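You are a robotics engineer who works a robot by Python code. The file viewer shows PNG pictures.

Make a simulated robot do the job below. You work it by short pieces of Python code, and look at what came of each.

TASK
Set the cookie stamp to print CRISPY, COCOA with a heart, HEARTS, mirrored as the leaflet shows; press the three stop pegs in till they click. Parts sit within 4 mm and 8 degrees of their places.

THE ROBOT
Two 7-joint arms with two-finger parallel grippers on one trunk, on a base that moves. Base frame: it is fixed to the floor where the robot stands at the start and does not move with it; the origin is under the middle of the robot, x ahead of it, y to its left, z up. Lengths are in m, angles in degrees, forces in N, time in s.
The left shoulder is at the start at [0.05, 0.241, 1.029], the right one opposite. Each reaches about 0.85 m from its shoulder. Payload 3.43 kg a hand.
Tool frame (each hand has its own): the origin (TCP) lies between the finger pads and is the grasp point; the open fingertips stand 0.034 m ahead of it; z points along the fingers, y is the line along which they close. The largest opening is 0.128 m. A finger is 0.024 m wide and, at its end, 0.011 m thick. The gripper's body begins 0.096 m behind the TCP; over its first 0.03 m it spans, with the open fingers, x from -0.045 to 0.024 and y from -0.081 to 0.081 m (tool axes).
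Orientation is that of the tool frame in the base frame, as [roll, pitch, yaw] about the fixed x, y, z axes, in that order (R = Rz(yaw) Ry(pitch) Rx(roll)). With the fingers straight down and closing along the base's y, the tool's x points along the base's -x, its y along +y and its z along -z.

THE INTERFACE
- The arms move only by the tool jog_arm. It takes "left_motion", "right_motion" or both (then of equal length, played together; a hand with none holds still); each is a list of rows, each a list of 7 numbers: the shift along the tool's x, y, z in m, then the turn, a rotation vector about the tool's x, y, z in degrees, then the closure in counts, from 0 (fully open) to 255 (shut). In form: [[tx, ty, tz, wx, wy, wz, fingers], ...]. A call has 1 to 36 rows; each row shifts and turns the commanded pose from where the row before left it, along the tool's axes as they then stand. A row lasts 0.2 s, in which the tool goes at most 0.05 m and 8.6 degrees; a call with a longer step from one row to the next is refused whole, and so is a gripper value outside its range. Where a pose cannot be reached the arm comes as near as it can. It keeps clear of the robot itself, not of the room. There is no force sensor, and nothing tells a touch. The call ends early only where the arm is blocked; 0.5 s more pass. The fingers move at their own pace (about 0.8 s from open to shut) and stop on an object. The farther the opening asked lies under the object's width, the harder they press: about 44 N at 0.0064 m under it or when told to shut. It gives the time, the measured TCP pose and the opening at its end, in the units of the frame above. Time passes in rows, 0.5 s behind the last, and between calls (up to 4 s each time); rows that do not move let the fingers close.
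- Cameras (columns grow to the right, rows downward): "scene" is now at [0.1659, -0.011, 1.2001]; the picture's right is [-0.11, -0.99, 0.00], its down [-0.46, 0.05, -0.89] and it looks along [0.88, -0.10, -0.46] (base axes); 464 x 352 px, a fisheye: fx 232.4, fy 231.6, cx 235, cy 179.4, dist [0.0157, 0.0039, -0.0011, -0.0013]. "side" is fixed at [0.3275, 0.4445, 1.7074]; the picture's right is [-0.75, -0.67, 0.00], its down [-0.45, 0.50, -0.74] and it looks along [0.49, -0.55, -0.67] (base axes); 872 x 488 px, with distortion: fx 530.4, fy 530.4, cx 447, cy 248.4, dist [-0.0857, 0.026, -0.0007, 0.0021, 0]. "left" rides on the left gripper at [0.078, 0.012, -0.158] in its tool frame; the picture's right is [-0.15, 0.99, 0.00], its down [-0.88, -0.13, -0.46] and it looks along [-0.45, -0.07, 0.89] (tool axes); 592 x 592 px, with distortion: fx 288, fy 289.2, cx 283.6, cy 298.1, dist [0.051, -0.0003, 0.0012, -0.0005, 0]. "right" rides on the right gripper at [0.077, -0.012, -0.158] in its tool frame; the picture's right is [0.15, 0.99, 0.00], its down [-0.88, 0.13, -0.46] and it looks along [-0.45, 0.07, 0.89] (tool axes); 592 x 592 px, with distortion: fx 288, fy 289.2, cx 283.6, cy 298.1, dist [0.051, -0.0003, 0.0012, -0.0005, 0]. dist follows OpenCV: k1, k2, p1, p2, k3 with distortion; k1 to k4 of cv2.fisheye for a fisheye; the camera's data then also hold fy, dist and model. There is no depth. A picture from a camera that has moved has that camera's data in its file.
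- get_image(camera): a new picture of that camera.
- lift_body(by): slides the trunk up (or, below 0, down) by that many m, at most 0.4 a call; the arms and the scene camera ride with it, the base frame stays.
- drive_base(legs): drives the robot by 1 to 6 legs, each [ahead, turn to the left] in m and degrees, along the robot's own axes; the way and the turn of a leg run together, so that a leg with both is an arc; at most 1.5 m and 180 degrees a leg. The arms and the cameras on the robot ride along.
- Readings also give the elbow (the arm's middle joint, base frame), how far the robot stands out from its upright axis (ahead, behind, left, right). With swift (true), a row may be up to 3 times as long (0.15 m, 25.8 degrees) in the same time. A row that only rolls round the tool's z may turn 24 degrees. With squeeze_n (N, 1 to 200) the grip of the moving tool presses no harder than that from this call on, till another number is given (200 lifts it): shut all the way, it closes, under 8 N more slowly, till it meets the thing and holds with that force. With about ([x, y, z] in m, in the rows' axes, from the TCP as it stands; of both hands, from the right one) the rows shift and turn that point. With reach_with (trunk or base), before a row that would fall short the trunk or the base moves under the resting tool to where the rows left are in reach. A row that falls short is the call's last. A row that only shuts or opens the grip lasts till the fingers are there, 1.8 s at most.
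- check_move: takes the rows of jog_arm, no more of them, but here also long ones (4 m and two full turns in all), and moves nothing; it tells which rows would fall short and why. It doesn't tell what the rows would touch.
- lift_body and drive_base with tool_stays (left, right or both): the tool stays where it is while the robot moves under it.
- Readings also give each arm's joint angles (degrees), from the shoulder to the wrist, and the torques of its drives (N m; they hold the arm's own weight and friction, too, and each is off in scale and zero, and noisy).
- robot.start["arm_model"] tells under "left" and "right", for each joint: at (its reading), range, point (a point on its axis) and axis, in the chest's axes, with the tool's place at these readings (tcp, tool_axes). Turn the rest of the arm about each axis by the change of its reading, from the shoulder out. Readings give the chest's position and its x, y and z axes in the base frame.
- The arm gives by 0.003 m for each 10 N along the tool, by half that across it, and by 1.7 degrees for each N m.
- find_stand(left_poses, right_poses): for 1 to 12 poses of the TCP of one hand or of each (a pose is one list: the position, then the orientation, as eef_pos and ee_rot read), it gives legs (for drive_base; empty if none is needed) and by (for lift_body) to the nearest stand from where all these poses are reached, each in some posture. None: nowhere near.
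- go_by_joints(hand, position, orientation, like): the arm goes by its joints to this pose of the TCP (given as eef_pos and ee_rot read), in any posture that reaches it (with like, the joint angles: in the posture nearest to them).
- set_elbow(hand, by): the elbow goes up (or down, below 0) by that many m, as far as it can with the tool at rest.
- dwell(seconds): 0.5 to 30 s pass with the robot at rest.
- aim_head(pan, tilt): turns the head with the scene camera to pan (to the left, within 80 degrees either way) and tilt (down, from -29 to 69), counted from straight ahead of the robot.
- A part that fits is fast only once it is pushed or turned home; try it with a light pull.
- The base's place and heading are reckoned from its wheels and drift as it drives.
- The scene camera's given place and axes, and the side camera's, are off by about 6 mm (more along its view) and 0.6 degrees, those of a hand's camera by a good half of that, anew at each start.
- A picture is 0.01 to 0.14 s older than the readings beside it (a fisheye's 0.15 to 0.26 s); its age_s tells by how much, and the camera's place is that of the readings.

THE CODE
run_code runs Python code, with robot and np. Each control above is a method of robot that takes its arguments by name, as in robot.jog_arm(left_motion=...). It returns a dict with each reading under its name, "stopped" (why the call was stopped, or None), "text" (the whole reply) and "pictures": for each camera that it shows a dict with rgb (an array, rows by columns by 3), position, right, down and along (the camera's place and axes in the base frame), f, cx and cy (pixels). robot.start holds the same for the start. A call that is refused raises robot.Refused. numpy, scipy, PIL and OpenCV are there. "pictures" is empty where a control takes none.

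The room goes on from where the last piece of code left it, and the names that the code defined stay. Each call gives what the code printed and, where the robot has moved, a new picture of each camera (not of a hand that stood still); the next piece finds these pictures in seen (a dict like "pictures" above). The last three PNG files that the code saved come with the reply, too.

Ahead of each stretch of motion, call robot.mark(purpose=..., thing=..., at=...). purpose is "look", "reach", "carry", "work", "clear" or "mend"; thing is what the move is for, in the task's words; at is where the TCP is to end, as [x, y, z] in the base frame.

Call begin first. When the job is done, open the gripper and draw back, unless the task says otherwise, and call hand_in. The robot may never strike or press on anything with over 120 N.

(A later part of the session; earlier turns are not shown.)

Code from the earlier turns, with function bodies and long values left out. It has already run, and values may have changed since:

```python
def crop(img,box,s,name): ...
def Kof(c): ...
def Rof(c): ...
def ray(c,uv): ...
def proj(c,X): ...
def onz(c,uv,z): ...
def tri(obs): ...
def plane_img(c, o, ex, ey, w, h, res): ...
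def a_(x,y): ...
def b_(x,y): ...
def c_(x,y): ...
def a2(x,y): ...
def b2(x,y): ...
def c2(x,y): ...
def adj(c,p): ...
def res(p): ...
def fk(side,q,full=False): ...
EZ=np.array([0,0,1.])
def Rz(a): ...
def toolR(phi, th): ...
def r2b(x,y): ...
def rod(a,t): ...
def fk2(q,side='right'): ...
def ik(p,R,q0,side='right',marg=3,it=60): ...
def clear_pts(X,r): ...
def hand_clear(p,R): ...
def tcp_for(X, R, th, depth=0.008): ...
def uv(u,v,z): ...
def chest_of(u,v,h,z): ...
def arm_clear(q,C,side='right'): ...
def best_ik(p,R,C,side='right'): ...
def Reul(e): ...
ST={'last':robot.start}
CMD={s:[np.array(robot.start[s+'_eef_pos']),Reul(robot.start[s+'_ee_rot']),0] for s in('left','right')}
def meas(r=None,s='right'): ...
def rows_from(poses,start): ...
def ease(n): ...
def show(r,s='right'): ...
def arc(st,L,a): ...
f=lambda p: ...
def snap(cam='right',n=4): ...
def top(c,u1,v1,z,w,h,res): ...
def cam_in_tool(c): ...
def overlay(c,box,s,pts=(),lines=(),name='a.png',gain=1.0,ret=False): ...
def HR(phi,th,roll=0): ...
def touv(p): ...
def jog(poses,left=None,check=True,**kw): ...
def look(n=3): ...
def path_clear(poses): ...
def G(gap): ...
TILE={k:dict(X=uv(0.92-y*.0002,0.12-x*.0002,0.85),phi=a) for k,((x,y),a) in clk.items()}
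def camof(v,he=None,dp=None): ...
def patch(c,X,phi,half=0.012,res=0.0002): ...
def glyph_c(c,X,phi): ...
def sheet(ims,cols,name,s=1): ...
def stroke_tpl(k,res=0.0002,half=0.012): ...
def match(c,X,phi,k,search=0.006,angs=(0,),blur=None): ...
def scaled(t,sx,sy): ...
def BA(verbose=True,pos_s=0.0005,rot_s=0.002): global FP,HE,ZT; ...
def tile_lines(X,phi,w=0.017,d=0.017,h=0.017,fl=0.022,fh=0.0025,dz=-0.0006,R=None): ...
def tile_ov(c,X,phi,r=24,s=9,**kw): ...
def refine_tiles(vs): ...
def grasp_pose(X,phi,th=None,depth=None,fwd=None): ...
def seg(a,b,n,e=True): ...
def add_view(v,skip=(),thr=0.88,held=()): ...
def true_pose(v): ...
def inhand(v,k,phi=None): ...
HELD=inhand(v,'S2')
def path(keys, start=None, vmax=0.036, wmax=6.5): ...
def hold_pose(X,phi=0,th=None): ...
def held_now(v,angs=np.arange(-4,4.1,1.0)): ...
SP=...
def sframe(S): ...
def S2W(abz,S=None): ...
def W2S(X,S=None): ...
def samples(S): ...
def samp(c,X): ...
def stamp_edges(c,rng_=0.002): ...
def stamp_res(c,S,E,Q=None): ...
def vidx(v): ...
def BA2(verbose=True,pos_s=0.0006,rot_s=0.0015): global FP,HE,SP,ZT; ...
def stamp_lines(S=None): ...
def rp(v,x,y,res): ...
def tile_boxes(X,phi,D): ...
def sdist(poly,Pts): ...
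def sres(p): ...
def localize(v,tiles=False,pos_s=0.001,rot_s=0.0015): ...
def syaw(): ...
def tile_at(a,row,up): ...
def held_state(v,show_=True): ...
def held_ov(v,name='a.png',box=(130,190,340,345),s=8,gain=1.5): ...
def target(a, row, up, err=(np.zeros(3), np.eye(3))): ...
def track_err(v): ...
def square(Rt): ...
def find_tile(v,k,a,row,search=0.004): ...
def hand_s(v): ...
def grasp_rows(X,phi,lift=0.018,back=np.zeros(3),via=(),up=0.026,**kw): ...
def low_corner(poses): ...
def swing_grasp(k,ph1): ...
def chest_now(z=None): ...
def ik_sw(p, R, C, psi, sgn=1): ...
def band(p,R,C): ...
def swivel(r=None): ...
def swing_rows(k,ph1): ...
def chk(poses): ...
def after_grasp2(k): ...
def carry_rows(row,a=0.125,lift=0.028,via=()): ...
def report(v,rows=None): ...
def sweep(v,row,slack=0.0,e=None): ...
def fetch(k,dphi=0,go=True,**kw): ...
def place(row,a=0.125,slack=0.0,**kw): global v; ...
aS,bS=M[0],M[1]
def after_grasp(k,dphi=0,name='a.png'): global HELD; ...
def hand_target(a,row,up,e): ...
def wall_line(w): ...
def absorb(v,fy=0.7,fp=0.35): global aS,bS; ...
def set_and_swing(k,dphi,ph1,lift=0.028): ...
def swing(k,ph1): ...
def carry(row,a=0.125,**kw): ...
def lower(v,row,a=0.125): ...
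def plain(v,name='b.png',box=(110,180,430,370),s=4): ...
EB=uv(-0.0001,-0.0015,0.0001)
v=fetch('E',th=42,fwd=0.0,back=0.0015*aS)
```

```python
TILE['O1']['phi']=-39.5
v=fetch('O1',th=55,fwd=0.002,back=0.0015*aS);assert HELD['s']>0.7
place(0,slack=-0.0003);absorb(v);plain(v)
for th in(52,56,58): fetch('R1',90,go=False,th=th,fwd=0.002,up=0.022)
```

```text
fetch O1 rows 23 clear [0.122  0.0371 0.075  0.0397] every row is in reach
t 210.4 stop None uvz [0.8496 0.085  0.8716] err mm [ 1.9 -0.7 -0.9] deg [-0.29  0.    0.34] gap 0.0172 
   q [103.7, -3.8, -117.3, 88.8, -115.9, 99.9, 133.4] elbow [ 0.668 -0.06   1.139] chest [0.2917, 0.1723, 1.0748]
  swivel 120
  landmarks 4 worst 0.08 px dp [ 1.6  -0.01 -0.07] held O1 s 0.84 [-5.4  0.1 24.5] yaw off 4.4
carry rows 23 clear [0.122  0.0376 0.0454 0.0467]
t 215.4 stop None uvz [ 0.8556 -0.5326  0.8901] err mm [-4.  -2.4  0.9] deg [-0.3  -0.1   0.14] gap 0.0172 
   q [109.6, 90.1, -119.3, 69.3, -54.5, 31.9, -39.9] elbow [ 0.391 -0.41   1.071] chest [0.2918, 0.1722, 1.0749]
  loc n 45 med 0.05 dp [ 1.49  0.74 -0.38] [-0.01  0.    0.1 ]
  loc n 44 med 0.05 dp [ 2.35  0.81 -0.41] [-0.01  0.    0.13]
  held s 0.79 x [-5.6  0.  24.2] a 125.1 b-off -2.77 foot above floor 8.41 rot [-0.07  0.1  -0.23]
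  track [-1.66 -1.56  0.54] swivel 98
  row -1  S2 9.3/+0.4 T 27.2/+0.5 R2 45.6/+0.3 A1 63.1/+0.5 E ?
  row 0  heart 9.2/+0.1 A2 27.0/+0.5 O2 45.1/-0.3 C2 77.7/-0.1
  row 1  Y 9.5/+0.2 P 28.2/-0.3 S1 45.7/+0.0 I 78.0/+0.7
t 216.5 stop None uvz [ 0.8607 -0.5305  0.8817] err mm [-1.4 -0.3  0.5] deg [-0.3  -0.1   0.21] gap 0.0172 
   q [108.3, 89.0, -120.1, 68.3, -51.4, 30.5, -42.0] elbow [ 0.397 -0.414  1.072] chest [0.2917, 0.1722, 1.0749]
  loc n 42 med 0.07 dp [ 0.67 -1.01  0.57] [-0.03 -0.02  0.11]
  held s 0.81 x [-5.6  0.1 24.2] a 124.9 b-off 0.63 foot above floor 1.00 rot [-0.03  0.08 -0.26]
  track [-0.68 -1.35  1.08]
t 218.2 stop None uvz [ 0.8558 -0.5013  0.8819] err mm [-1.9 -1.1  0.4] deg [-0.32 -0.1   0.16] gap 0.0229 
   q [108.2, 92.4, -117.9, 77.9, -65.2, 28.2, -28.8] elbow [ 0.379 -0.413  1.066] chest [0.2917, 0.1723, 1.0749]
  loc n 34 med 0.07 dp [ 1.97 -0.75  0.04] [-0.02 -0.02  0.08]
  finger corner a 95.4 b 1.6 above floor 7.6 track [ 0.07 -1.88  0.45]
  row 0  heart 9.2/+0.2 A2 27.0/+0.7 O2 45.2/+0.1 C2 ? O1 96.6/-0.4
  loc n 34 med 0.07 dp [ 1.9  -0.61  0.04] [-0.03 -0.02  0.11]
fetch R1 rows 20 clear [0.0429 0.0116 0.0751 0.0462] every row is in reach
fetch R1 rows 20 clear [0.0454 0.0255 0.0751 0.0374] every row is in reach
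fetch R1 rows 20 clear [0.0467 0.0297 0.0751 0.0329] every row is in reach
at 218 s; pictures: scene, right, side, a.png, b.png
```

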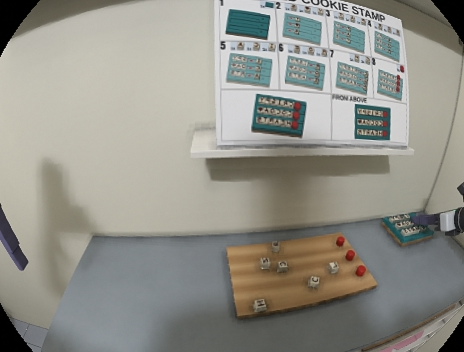

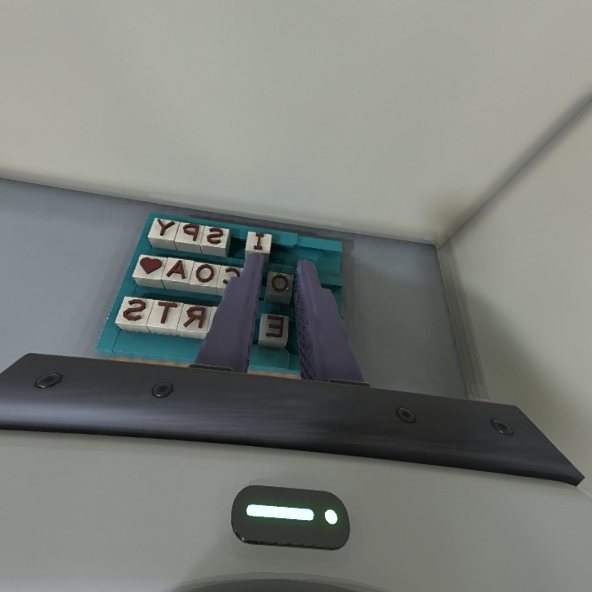

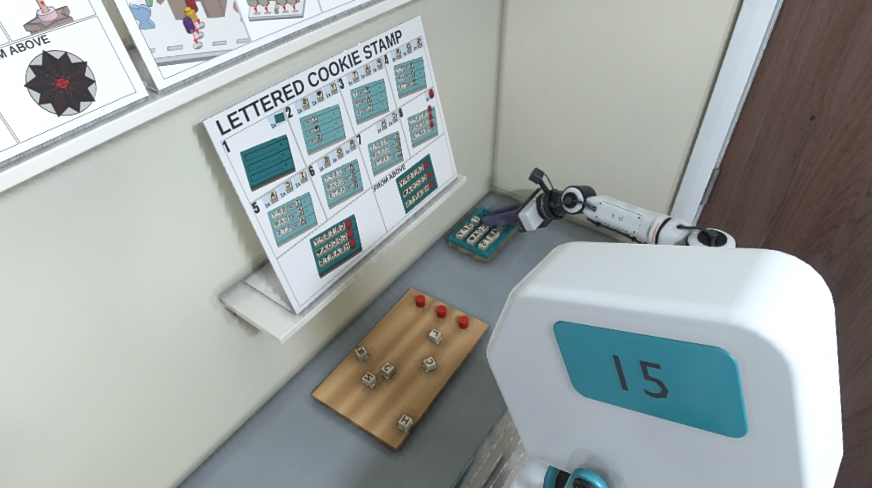

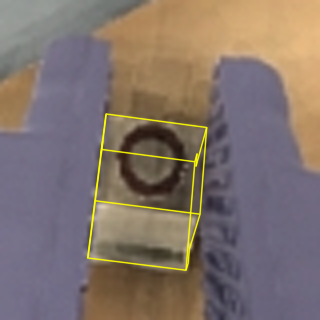

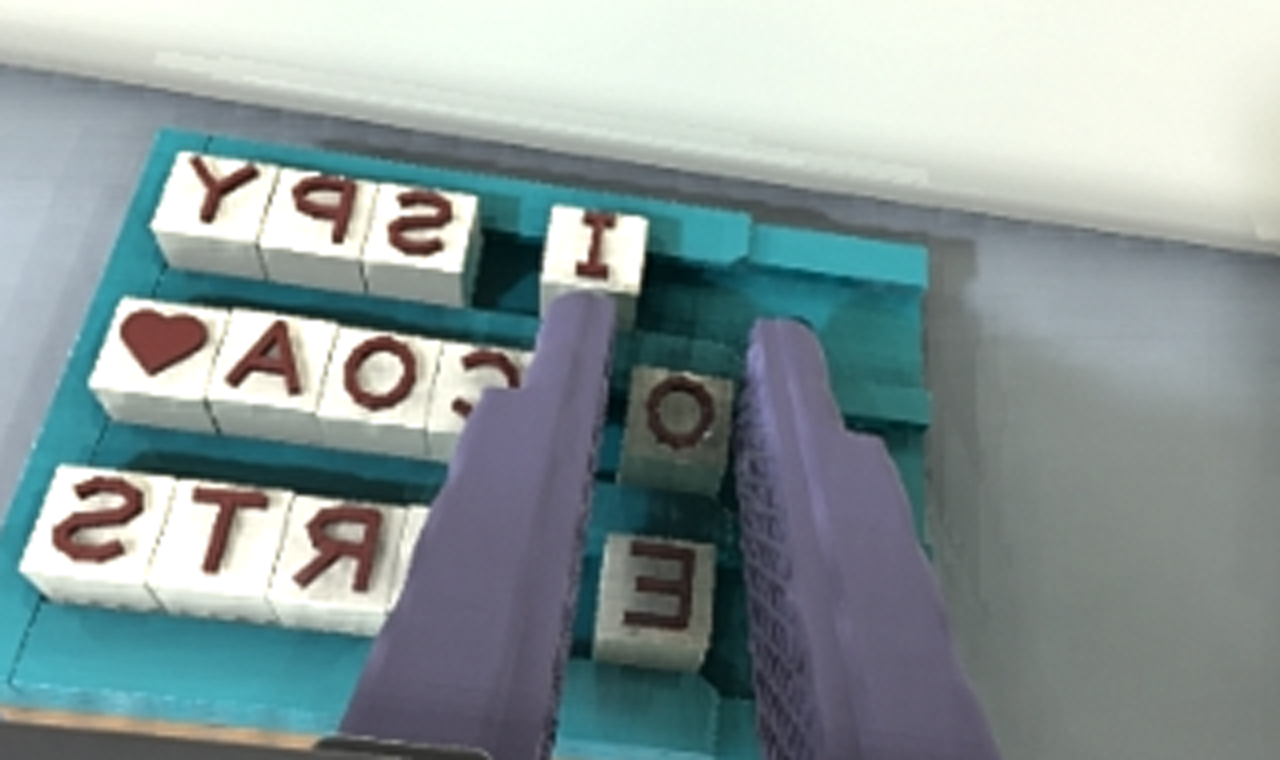

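```python
v=fetch('R1',90,th=57,fwd=0.002,up=0.022,back=0.0015*aS);assert HELD['s']>0.7
v=set_and_swing('R1',90,-35,lift=0.029)
def swing_rows(k,ph1,th0=52,th1=52):
    t=TILE[k];g=CMD['right'][2];n=14;poses=[]
    for s in ease(n):
        p,R=grasp_pose(t['X'],ph1+(t['phi']-ph1)*s,th=th0+(th1-th0)*s);poses.append((p+0.003*np.sin(np.pi*s)*EZ,R,g))
    return poses+[(p,R,g),(p,R,255)]
def swing(k,ph1,th0=52,th1=52):
    t=TILE[k];X=t['X'];t['X']=X-EB*[1,1,0];poses=swing_rows(k,ph1,th0,th1);t['X']=X;print(chk(poses))
    robot.mark(purpose='reach',thing='letter tile '+k.rstrip('123'),at=list(poses[-1][0]))
    jog(poses);print('  swivel %.0f'%swivel());return after_grasp(k,name='b.png')
print(chk(swing_rows('R1',-35,57,50)))
```

```text
fetch R1 rows 20 clear [0.046  0.0275 0.0749 0.0352] every row is in reach
t 223.7 stop None uvz [ 0.874  -0.0352  0.8718] err mm [ 1.5 -2.7  0.1] deg [-0.32  0.1   0.27] gap 0.0171 
   q [95.8, 58.6, -111.2, 90.3, -30.4, 37.3, -72.6] elbow [ 0.547 -0.356  1.084] chest [0.2922, 0.1724, 1.0733]
  swivel 104
  landmarks 2 worst 0.12 px dp [1.1  0.12 0.44] held R1 s 0.78 [-4.9  0.  26.7] yaw off 1.6
set down rows 23 [0.046  0.0212 0.3456 0.0209]
t 228.6 stop None uvz [ 0.8024 -0.2871  0.858 ] err mm [-1.5  0.   0.4] deg [-0.42 -0.21 -0.06] gap 0.04 
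   q [103.3, 75.1, -123.7, 129.3, -158.8, 81.6, 105.9] elbow [ 0.468 -0.397  1.085] chest [0.2921, 0.172, 1.0729]
  set down 0.83792984 [ 0.8188 -0.2986  0.8388] 53.0 swivel 103
every row is in reach
at 229 s; pictures: scene, right, side, a.png
```

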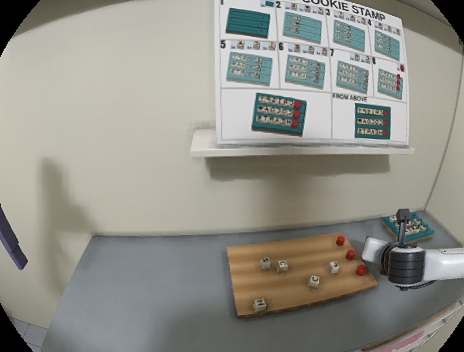

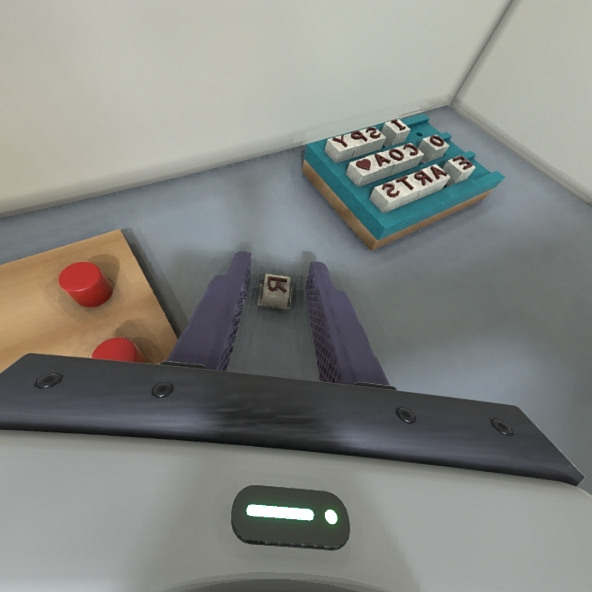

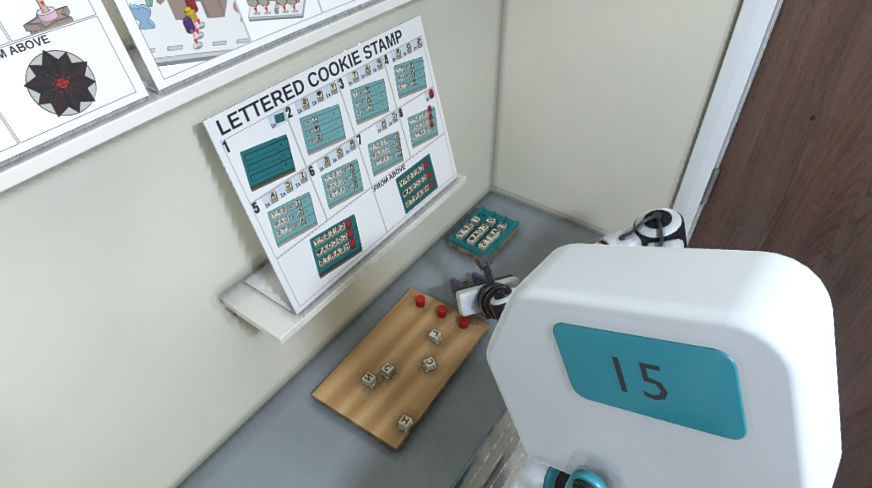

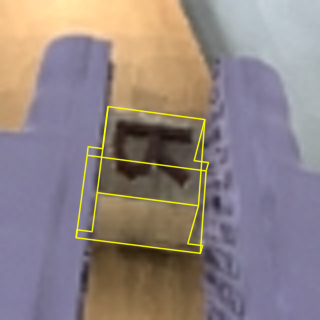

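```python
v=swing('R1',-35,57,50);assert HELD['s']>0.7 and 0.0155<ST['last']['right_finger_gap']<0.019
place(1,slack=-0.0003);absorb(v);plain(v,'c.png')
fetch('H',go=False,th=48,fwd=0.001)
```

```text
every row is in reach
t 233.7 stop None uvz [ 0.8095 -0.3124  0.8611] err mm [ 0.3 -1.6  1.8] deg [-0.28 -0.3   0.06] gap 0.0171 
   q [98.7, 85.6, -111.2, 79.4, -36.8, 59.5, -79.9] elbow [ 0.416 -0.413  1.076] chest [0.2917, 0.1726, 1.0757]
  swivel 100
  landmarks 1 worst 0.00 px dp [0. 0. 0.] held R1 s 0.87 [-6.1  0.3 25.6] yaw off 1.3
carry rows 16 clear [0.1238 0.0777 0.046  0.0423]
t 237.3 stop None uvz [ 0.8929 -0.5302  0.8935] err mm [-2.  -0.7  1.6] deg [-0.11 -0.3   0.01] gap 0.0171 
   q [100.5, 79.9, -110.2, 57.9, -55.7, 38.6, -37.0] elbow [ 0.446 -0.401  1.081] chest [0.2917, 0.1726, 1.0754]
  loc n 27 med 0.06 dp [ 1.86 -1.84  0.03] [-0.01 -0.    0.18]
  loc n 27 med 0.05 dp [ 1.88 -1.5   0.07] [-0.01 -0.01  0.1 ]
  held s 0.75 x [-6.1  0.4 25.6] a 126.2 b-off -0.19 foot above floor 9.51 rot [-0.08  0.3   0.11]
  track [-0.1  -2.21  1.69] swivel 100
  row -1  S2 ? T ? R2 ? A1 ? E ?
  row 0  heart 9.1/+0.2 A2 27.0/+0.9 O2 45.2/+0.1 C2 63.0/+0.0 O1 ?
  row 1  Y 9.5/+0.0 P 28.3/-0.1 S1 45.8/-0.1 I 78.2/+0.5
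t 238.4 stop None uvz [ 0.8938 -0.5298  0.885 ] err mm [-1.1 -1.4  2. ] deg [-0.32 -0.1   0.27] gap 0.0171 
   q [99.3, 80.0, -110.5, 58.6, -55.4, 36.8, -36.5] elbow [ 0.448 -0.404  1.08 ] chest [0.2916, 0.1726, 1.0755]
  loc n 28 med 0.05 dp [ 1.2  -0.48 -0.09] [-0.02 -0.    0.08]
  held s 0.78 x [-6.1  0.4 25.6] a 124.9 b-off 0.25 foot above floor 0.90 rot [-0.02  0.1  -0.34]
  track [ 0.11 -1.87  1.9 ]
t 240.3 stop None uvz [ 0.893  -0.4988  0.8848] err mm [-0.1  0.3  1.9] deg [-0.42 -0.1   0.27] gap 0.0205 
   q [101.6, 82.8, -111.4, 68.1, -65.4, 34.1, -25.7] elbow [ 0.43  -0.406  1.08 ] chest [0.2918, 0.1726, 1.0754]
  loc n 23 med 0.06 dp [ 0.81 -1.88 -0.63] [-0.04 -0.01  0.07]
  finger corner a 94.9 b 34.9 above floor 8.0 track [ 0.74 -1.61  1.28]
  row 1  Y 9.5/+0.1 P 28.2/-0.1 S1 45.9/-0.2 I ? R1 96.5/+0.3
  loc n 23 med 0.06 dp [ 0.51 -1.81 -0.65] [-0.05 -0.01  0.13]
fetch H rows 23 clear [0.1255 0.0565 0.0764 0.0547] every row is in reach
at 240 s; pictures: scene, right, side, b.png, c.png
```

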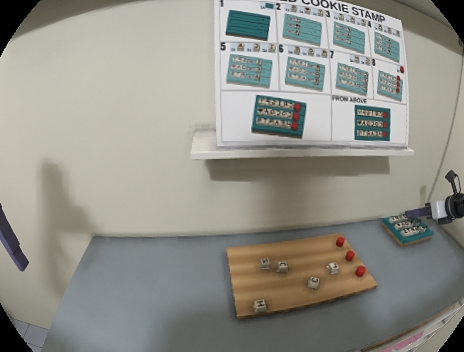

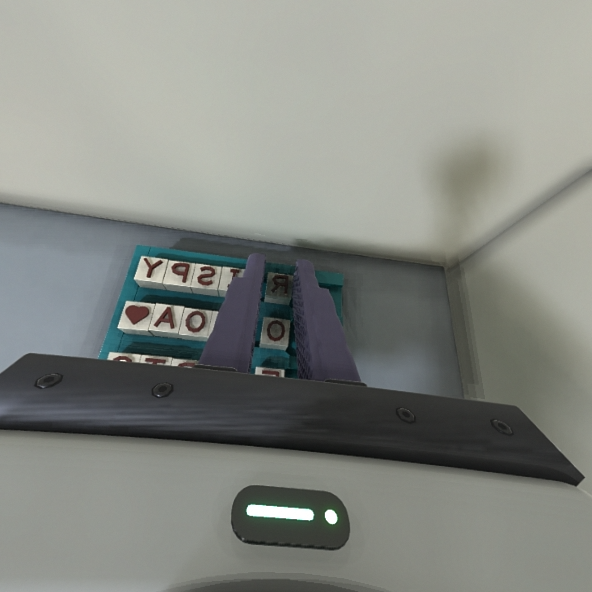

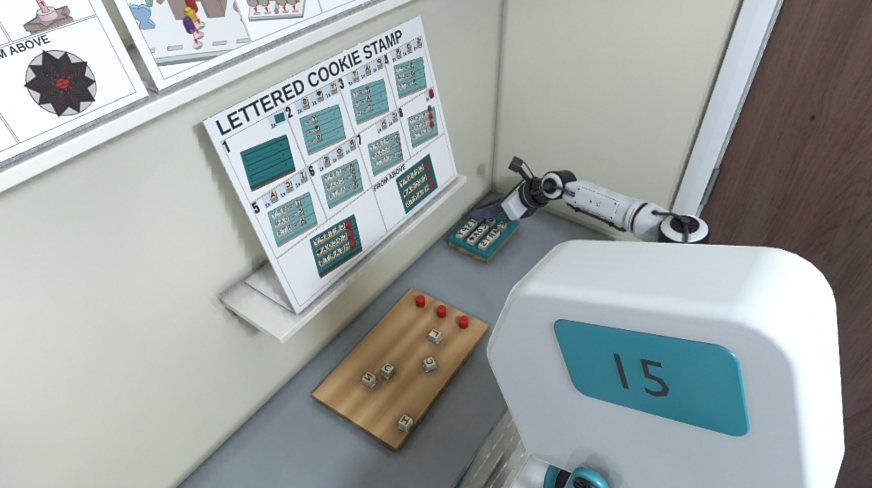

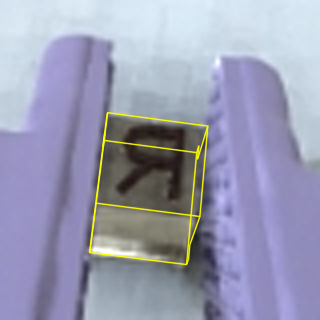

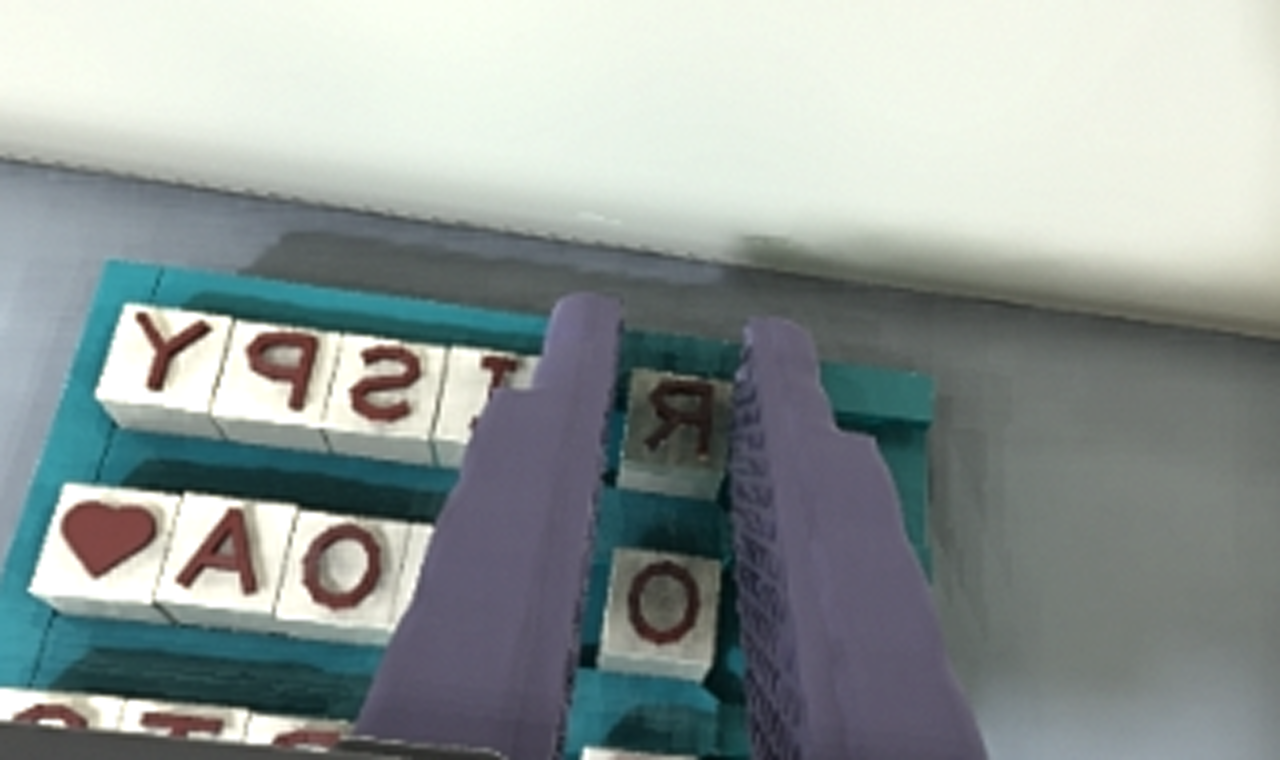

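```python
EB=uv(0.0,-0.0017,0.0009)
v=fetch('H',th=48,fwd=0.001,back=0.0015*aS);assert HELD['s']>0.7
place(-1,a=0.1325,slack=-0.0003);absorb(v);plain(v,'c.png')
fetch('C1',go=False,th=57,fwd=0.002,up=0.022);fetch('C3',-90,go=False,th=40,fwd=-0.0005)
```

```text
fetch H rows 23 clear [0.1255 0.0566 0.0762 0.0547] every row is in reach
t 246.1 stop None uvz [0.7162 0.0397 0.8772] err mm [1.5 0.4 2.4] deg [0.03 0.1  0.33] gap 0.0174 
   q [100.3, 60.2, -110.5, 113.6, -47.2, 46.0, -62.4] elbow [ 0.543 -0.362  1.098] chest [0.2911, 0.1719, 1.0766]
  swivel 101
  landmarks 0 worst 0.00 px dp [0. 0. 0.] held H s 0.82 [-6.5  0.1 26.6] yaw off 0.4
carry rows 23 clear [0.163  0.0565 0.0383 0.0614]
t 251.3 stop None uvz [ 0.8282 -0.5395  0.8925] err mm [-0.5 -2.2  0.1] deg [-0.62 -0.3   0.2 ] gap 0.0174 
   q [101.0, 92.1, -104.7, 70.2, -66.5, 42.8, -31.4] elbow [ 0.383 -0.415  1.069] chest [0.2926, 0.1727, 1.0741]
  loc n 47 med 0.05 dp [ 1.17 -0.32  1.  ] [-0.02 -0.01  0.25]
  loc n 47 med 0.07 dp [ 0.92 -0.06  1.01] [-0.01 -0.01  0.25]
  held s 0.83 x [-6.5  0.2 26.6] a 133.7 b-off 0.55 foot above floor 8.11 rot [-0.28  0.29 -0.34]
  track [ 0.46 -2.25  1.09] swivel 93
  row -1  S2 9.3/+0.7 T 27.2/+0.7 R2 45.6/+0.5 A1 63.1/+0.9 E 96.0/+0.2
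  row 0  heart 9.2/+0.1 A2 26.9/+0.7 O2 45.1/-0.0 C2 62.9/-0.1 O1 96.6/-0.2
  row 1  Y 9.6/+0.0 P 28.2/-0.3 S1 45.9/-0.2 I 64.1/+0.2 R1 96.4/+0.6
t 252.5 stop None uvz [ 0.8282 -0.5379  0.8856] err mm [ 0.1 -1.5  0.9] deg [-0.47 -0.4   0.33] gap 0.0174 
   q [100.2, 92.3, -105.4, 70.6, -65.6, 41.5, -31.9] elbow [ 0.379 -0.414  1.073] chest [0.2926, 0.1727, 1.074]
  loc n 48 med 0.08 dp [ 0.38 -1.05 -0.15] [-0.04 -0.    0.42]
  held s 0.84 x [-6.5  0.2 26.6] a 132.9 b-off -0.02 foot above floor 0.02 rot [-0.1   0.4  -0.15]
  track [ 0.5  -2.52  0.78]
t 253.7 stop None uvz [ 0.826  -0.5178  0.8848] err mm [-1.3 -0.8  1.3] deg [-0.57 -0.4   0.33] gap 0.0212 
   q [99.5, 94.1, -104.3, 76.6, -70.9, 40.2, -25.7] elbow [ 0.369 -0.416  1.07 ] chest [0.2926, 0.1728, 1.0741]
  loc n 50 med 0.08 dp [ 1.48 -0.87  0.46] [-0.08 -0.06  0.37]
  finger corner a 112.5 b -32.1 above floor 8.6 track [ 0.16 -1.65  1.71]
  row -1  S2 9.4/+0.8 T 27.2/+0.8 R2 45.7/+0.6 A1 63.2/+0.9 E ? H 114.2/-0.1
  loc n 50 med 0.07 dp [ 1.43 -0.89  0.45] [-0.08 -0.06  0.29]
fetch C1 rows 20 clear [0.0831 0.032  0.0583 0.0352] every row is in reach
fetch C3 rows 20 clear [0.1866 0.0756 0.0583 0.069 ] every row is in reach
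at 254 s; pictures: scene, right, side, a.png, c.png
```

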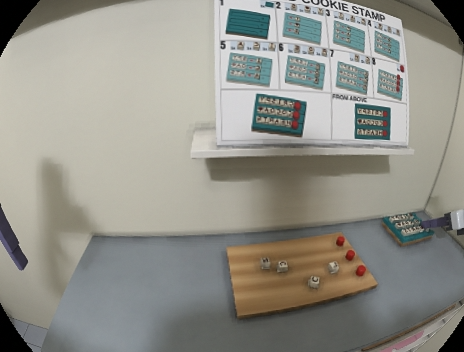

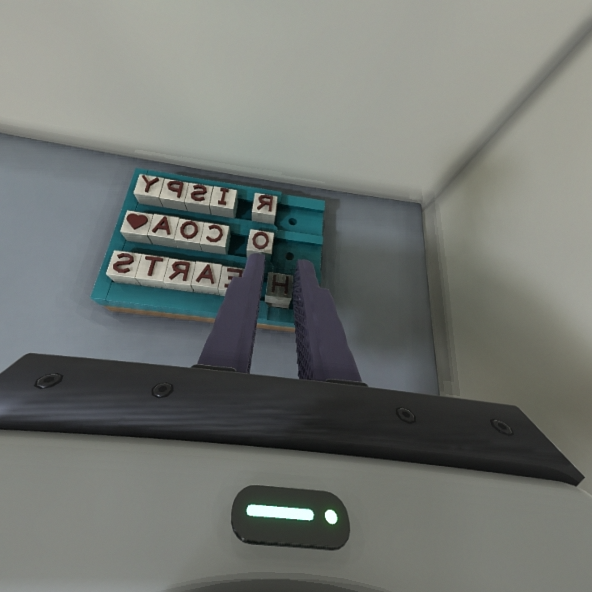

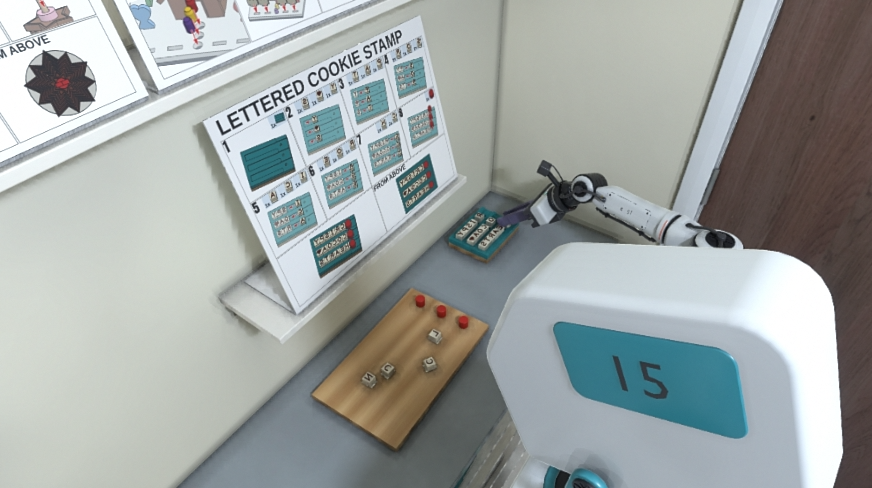

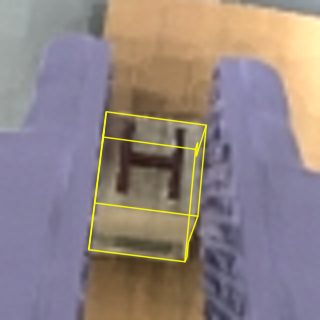

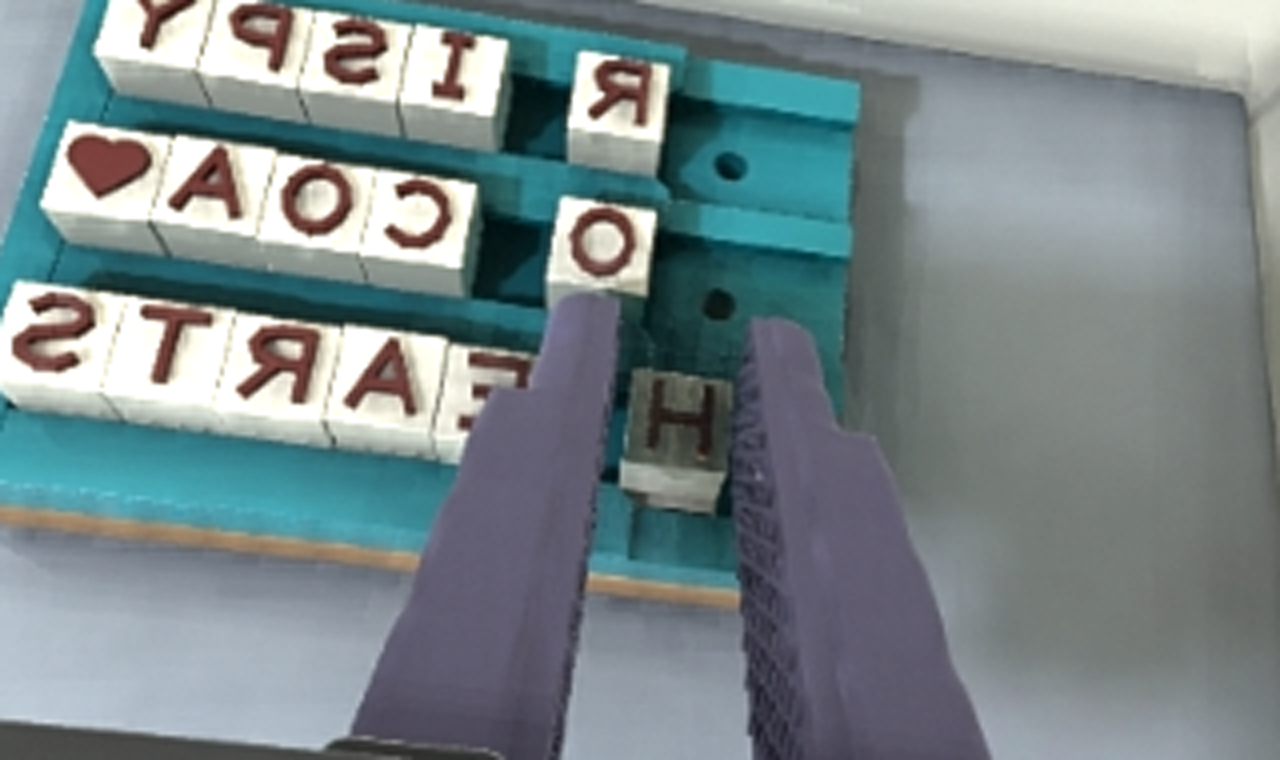

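```python
def absorb(v,fy=0.9,fp=0.35):
    global aS,bS
    e=track_err(v);p,R=true_pose(v);q=W2S(p)
    SP['yaw']-=fy*v['dp'][5];d=touv(p-S2W(q))-fp*touv(e[0]-EB);SP['u']+=d[0];SP['v']+=d[1]
    o,M=sframe(SP);aS,bS=M[0],M[1];localize(v)
absorb(v,fp=0);print(SP['u'],SP['v'],syaw())
v=fetch('C1',th=56,fwd=0.002,up=0.022,back=0.0015*aS);assert HELD['s']>0.7
place(0,a=0.1325,slack=-0.0003);absorb(v);plain(v,'c.png',(90,180,410,370))
fetch('C3',-90,go=False,th=40,fwd=-0.0005)
```

```text
loc n 50 med 0.07 dp [ 1.44 -0.97  0.45] [-0.05 -0.05  0.07]
0.8761345834035744 -0.406113933121418 0.2525396874419644
fetch C1 rows 20 clear [0.083  0.0284 0.0581 0.0375] every row is in reach
t 258.8 stop None uvz [ 0.8114 -0.0344  0.8725] err mm [ 2.5 -1.4  0.4] deg [-0.1  -0.1   0.34] gap 0.0169 
   q [91.6, 60.7, -104.7, 90.2, -31.8, 54.9, -81.9] elbow [ 0.541 -0.363  1.072] chest [0.2916, 0.1717, 1.0748]
  swivel 100
  landmarks 1 worst 0.00 px dp [0. 0. 0.] held C1 s 0.91 [-5.1 -0.2 26.7] yaw off 0.8
carry rows 20 clear [0.083  0.0238 0.0392 0.0444]
t 263.2 stop None uvz [ 0.856  -0.5388  0.8899] err mm [-1.5 -1.6  0.9] deg [-0.4  -0.5  -0.14] gap 0.0168 
   q [85.8, 89.9, -95.4, 68.1, -53.2, 31.9, -41.5] elbow [ 0.394 -0.411  1.064] chest [0.2925, 0.1714, 1.0724]
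  loc n 33 med 0.05 dp [ 1.92 -1.   -0.27] [ 0.   -0.01  0.01]
  loc n 33 med 0.05 dp [ 1.76 -0.69 -0.26] [ 0.   -0.01  0.01]
  held s 0.79 x [-5.1 -0.2 26.7] a 133.6 b-off 0.23 foot above floor 7.55 rot [-0.34  0.49 -0.23]
  track [ 0.3  -2.31  0.61] swivel 98
  row -1  S2 9.5/+0.7 T 27.4/+0.7 R2 45.8/+0.4 A1 63.3/+0.9 E 82.0/+0.0 H ?
  row 0  heart 9.3/+0.1 A2 27.0/+0.7 O2 45.2/-0.0 C2 63.0/-0.1 O1 96.7/-0.1
  row 1  Y 9.6/-0.1 P 28.3/-0.4 S1 45.9/-0.2 I 64.1/-0.0 R1 96.5/+0.4
t 264.3 stop None uvz [ 0.8562 -0.5377  0.8823] err mm [-0.9 -1.2  0.6] deg [-0.29 -0.5  -0.15] gap 0.0168 
   q [85.0, 89.8, -95.9, 68.2, -51.6, 30.8, -42.7] elbow [ 0.394 -0.411  1.064] chest [0.2926, 0.1713, 1.0724]
  loc n 32 med 0.06 dp [ 1.27 -0.84  0.7 ] [ 0.01 -0.01 -0.  ]
  held s 0.82 x [-5.1 -0.2 26.7] a 132.6 b-off 0.02 foot above floor 0.91 rot [-0.28  0.48 -0.16]
  track [ 0.4  -2.09  1.34]
t 265.6 stop None uvz [ 0.8555 -0.517   0.8808] err mm [-0.6 -0.2  0.2] deg [-0.49  0.1  -0.14] gap 0.0211 
   q [84.2, 91.7, -95.6, 74.3, -56.7, 27.5, -36.9] elbow [ 0.381 -0.415  1.07 ] chest [0.2925, 0.1713, 1.0724]
  loc n 37 med 0.06 dp [ 0.47 -1.81  0.03] [-0.02 -0.01  0.04]
  finger corner a 113.3 b 1.0 above floor 6.9 track [-0.09 -2.04  0.21]
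  row 0  heart 9.2/+0.1 A2 26.9/+0.6 O2 45.1/-0.1 C2 63.0/-0.2 O1 ? C1 114.5/-0.5
  loc n 37 med 0.06 dp [ 0.5  -1.72  0.06] [-0.02 -0.01  0.03]
fetch C3 rows 20 clear [0.1766 0.0743 0.0593 0.0519] every row is in reach
at 266 s; pictures: scene, right, side, a.png, c.png
```

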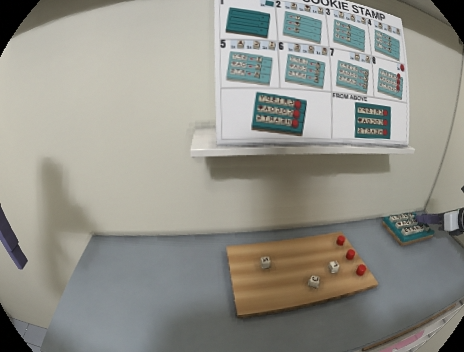

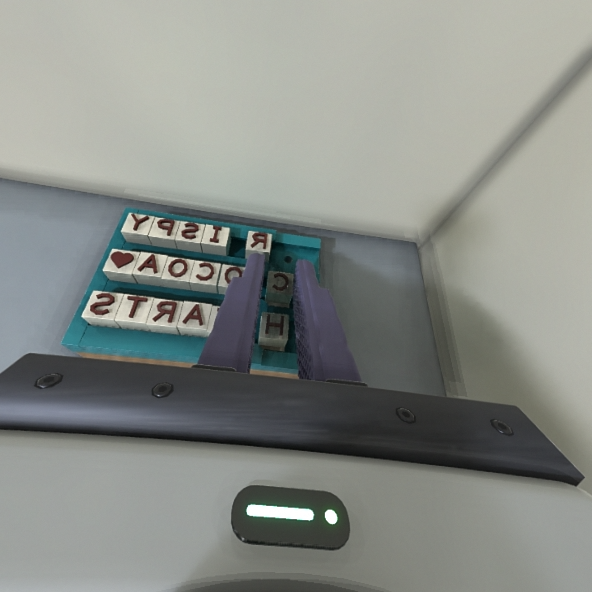

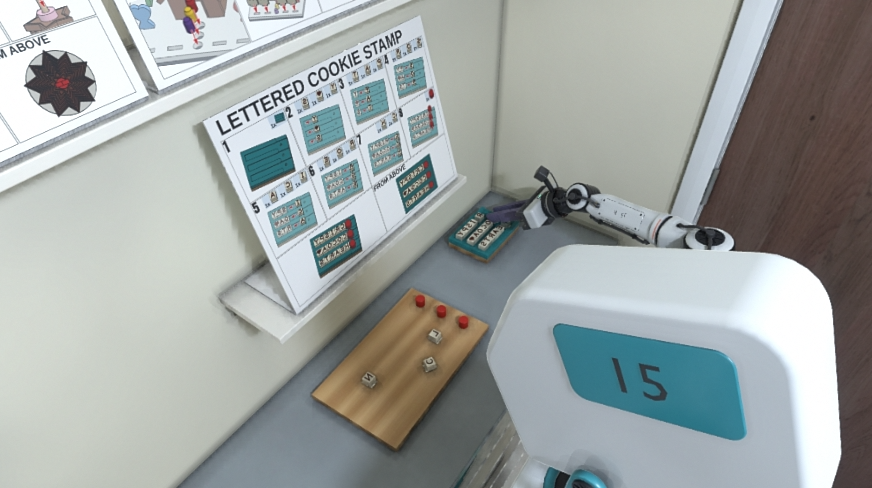

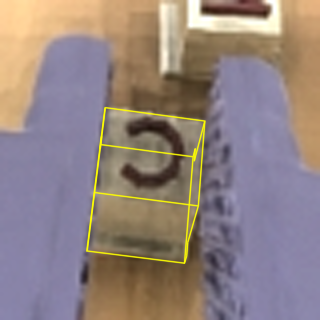

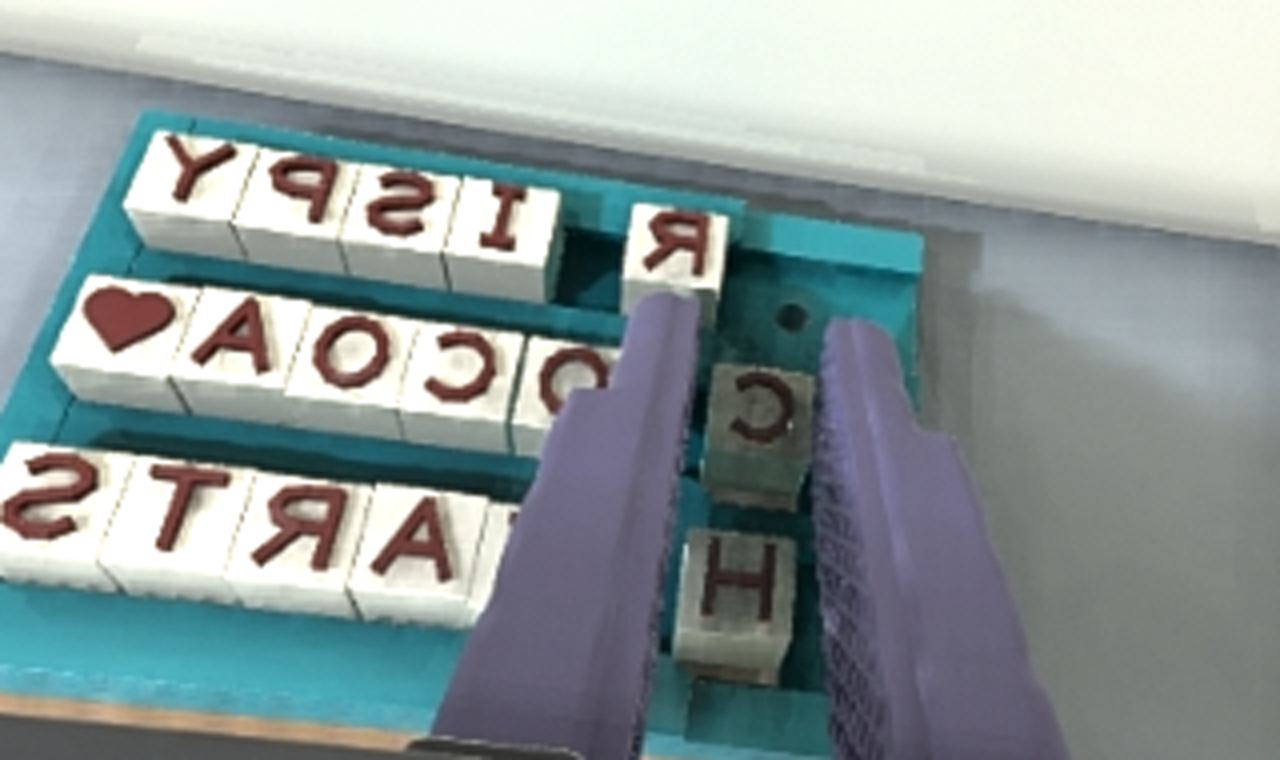

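```python
EB=uv(0.0002,-0.0018,0.0008)
v=fetch('C3',-90,th=40,fwd=-0.0005,back=0.0015*aS);assert HELD['s']>0.7
v=set_and_swing('C3',-90,52,lift=0.032)
print(chk(swing_rows('C3',52,40,48)))
```

```text
fetch C3 rows 20 clear [0.1766 0.0744 0.0591 0.0519] every row is in reach
t 270.6 stop None uvz [ 0.7405 -0.0663  0.8778] err mm [-0.3 -0.7  0.9] deg [-0.63 -0.    0.15] gap 0.0172 
   q [95.2, 42.3, -99.1, 135.8, -125.3, 104.9, 119.7] elbow [ 0.61  -0.29   1.095] chest [0.292, 0.1721, 1.0737]
  swivel 96
  landmarks 2 worst 0.05 px dp [ 0.67  0.26 -0.5 ] held C3 s 0.90 [-5.3  0.1 26.4] yaw off 3.0
set down rows 20 [0.1225 0.047  0.1721 0.0556]
t 275.1 stop None uvz [ 0.8123 -0.3107  0.8628] err mm [ 0.5 -2.4  0.9] deg [-0.19 -0.2   0.23] gap 0.04 
   q [94.3, 84.7, -101.3, 83.9, -53.9, 60.8, -62.8] elbow [ 0.422 -0.411  1.078] chest [0.2913, 0.1721, 1.0791]
  set down 0.9254856 [ 0.8198 -0.3006  0.8388] -39.0 swivel 96
every row is in reach
at 275 s; pictures: scene, right, side, a.png
```

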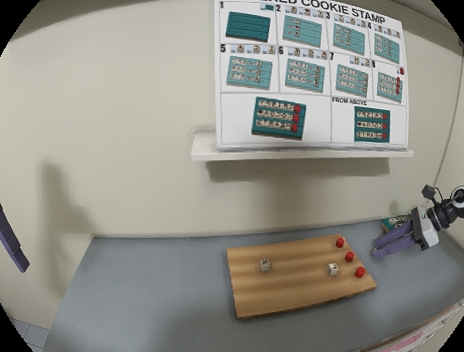

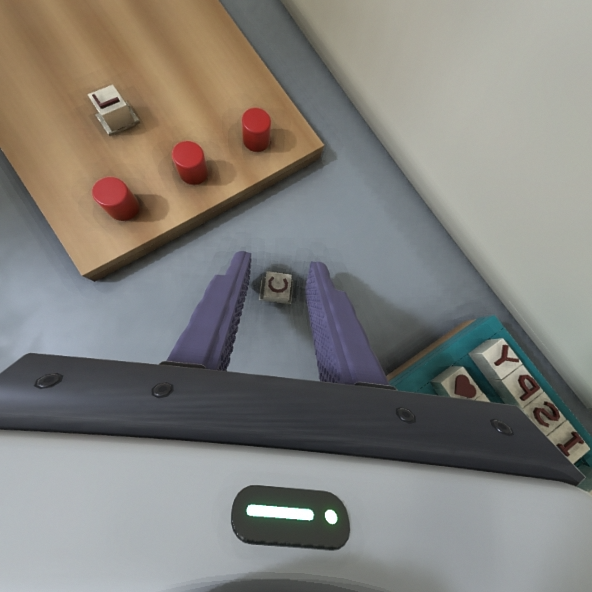

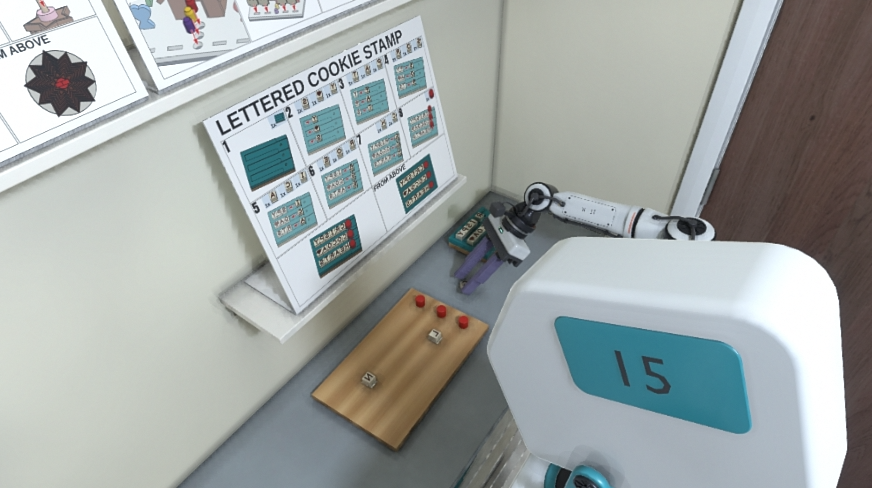

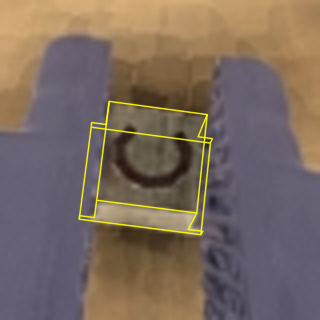

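```python
vpeg=v
v=swing('C3',52,40,48);assert HELD['s']>0.7 and 0.0155<ST['last']['right_finger_gap']<0.019
place(1,a=0.1325,slack=-0.0003);absorb(v);plain(v,'c.png',(90,200,410,390))
```

```text
every row is in reach
t 280.4 stop None uvz [ 0.807  -0.2893  0.8601] err mm [-0.2 -0.2  0.1] deg [-0.37 -0.1   0.33] gap 0.017 
   q [91.3, 75.3, -104.3, 124.2, -145.6, 82.2, 97.6] elbow [ 0.469 -0.399  1.078] chest [0.2917, 0.1721, 1.0808]
  swivel 97
  landmarks 0 worst 0.00 px dp [0. 0. 0.] held C3 s 0.90 [-5.8 -0.2 26.1] yaw off 0.5
carry rows 15 clear [0.1193 0.0382 0.04   0.0464]
t 283.9 stop None uvz [ 0.892  -0.5389  0.893 ] err mm [-1.9 -2.4  1.3] deg [-0.15  0.1   0.14] gap 0.017 
   q [92.1, 78.9, -99.4, 54.9, -59.5, 41.6, -35.9] elbow [ 0.451 -0.405  1.078] chest [0.291, 0.1727, 1.0796]
  loc n 25 med 0.05 dp [ 2.14 -0.21 -0.33] [-0.01 -0.01  0.02]
  loc n 25 med 0.05 dp [ 2.14  0.06 -0.32] [-0.01 -0.01  0.01]
  held s 0.78 x [-6.  -0.  25.8] a 133.5 b-off -0.27 foot above floor 8.22 rot [-0.01 -0.1  -0.17]
  track [ 0.2  -2.33  1.  ] swivel 97
  row -1  S2 ? T ? R2 ? A1 ? E ? H ?
  row 0  heart 9.2/+0.1 A2 27.1/+0.8 O2 45.2/+0.0 C2 63.0/-0.1 O1 81.7/-0.0 C1 ?
  row 1  Y 9.5/-0.1 P 28.3/-0.2 S1 46.0/-0.2 I 64.2/+0.3 R1 96.5/+0.6
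t 285.0 stop None uvz [ 0.8946 -0.5368  0.8846] err mm [ 0.3 -1.1  0.7] deg [-0.04  0.1   0.12] gap 0.017 
   q [90.7, 78.6, -99.4, 54.6, -58.2, 40.6, -36.8] elbow [ 0.451 -0.403  1.078] chest [0.2911, 0.1728, 1.0796]
  loc n 25 med 0.02 dp [ 0.63 -1.59  0.05] [ 0.01 -0.   -0.04]
  held s 0.83 x [-6.  -0.  25.8] a 133.0 b-off 0.79 foot above floor 0.20 rot [ 0.07 -0.1  -0.15]
  track [ 0.96 -2.69  0.73]
t 286.2 stop None uvz [ 0.8904 -0.5169  0.8829] err mm [-2.6 -1.  -0.8] deg [-0.14  0.1   0.13] gap 0.021 
   q [92.0, 81.1, -100.3, 62.1, -64.2, 38.3, -29.6] elbow [ 0.441 -0.405  1.08 ] chest [0.291, 0.1727, 1.0796]
  loc n 8 med 0.03 dp [-0.02 -0.83  1.12] [ 0.    0.   -0.01]
  finger corner a 112.5 b 31.2 above floor 7.4 track [-2.58 -1.85  0.33]
  row 1  Y 9.5/-2.6 P 28.2/-2.7 S1 45.7/-2.8 I 63.6/-2.4 R1 ? C3 113.7/-2.6
  loc n 8 med 0.03 dp [-0.02 -0.81  1.08] [ 0.    0.   -0.01]
at 286 s; pictures: scene, right, side, b.png, c.png
```

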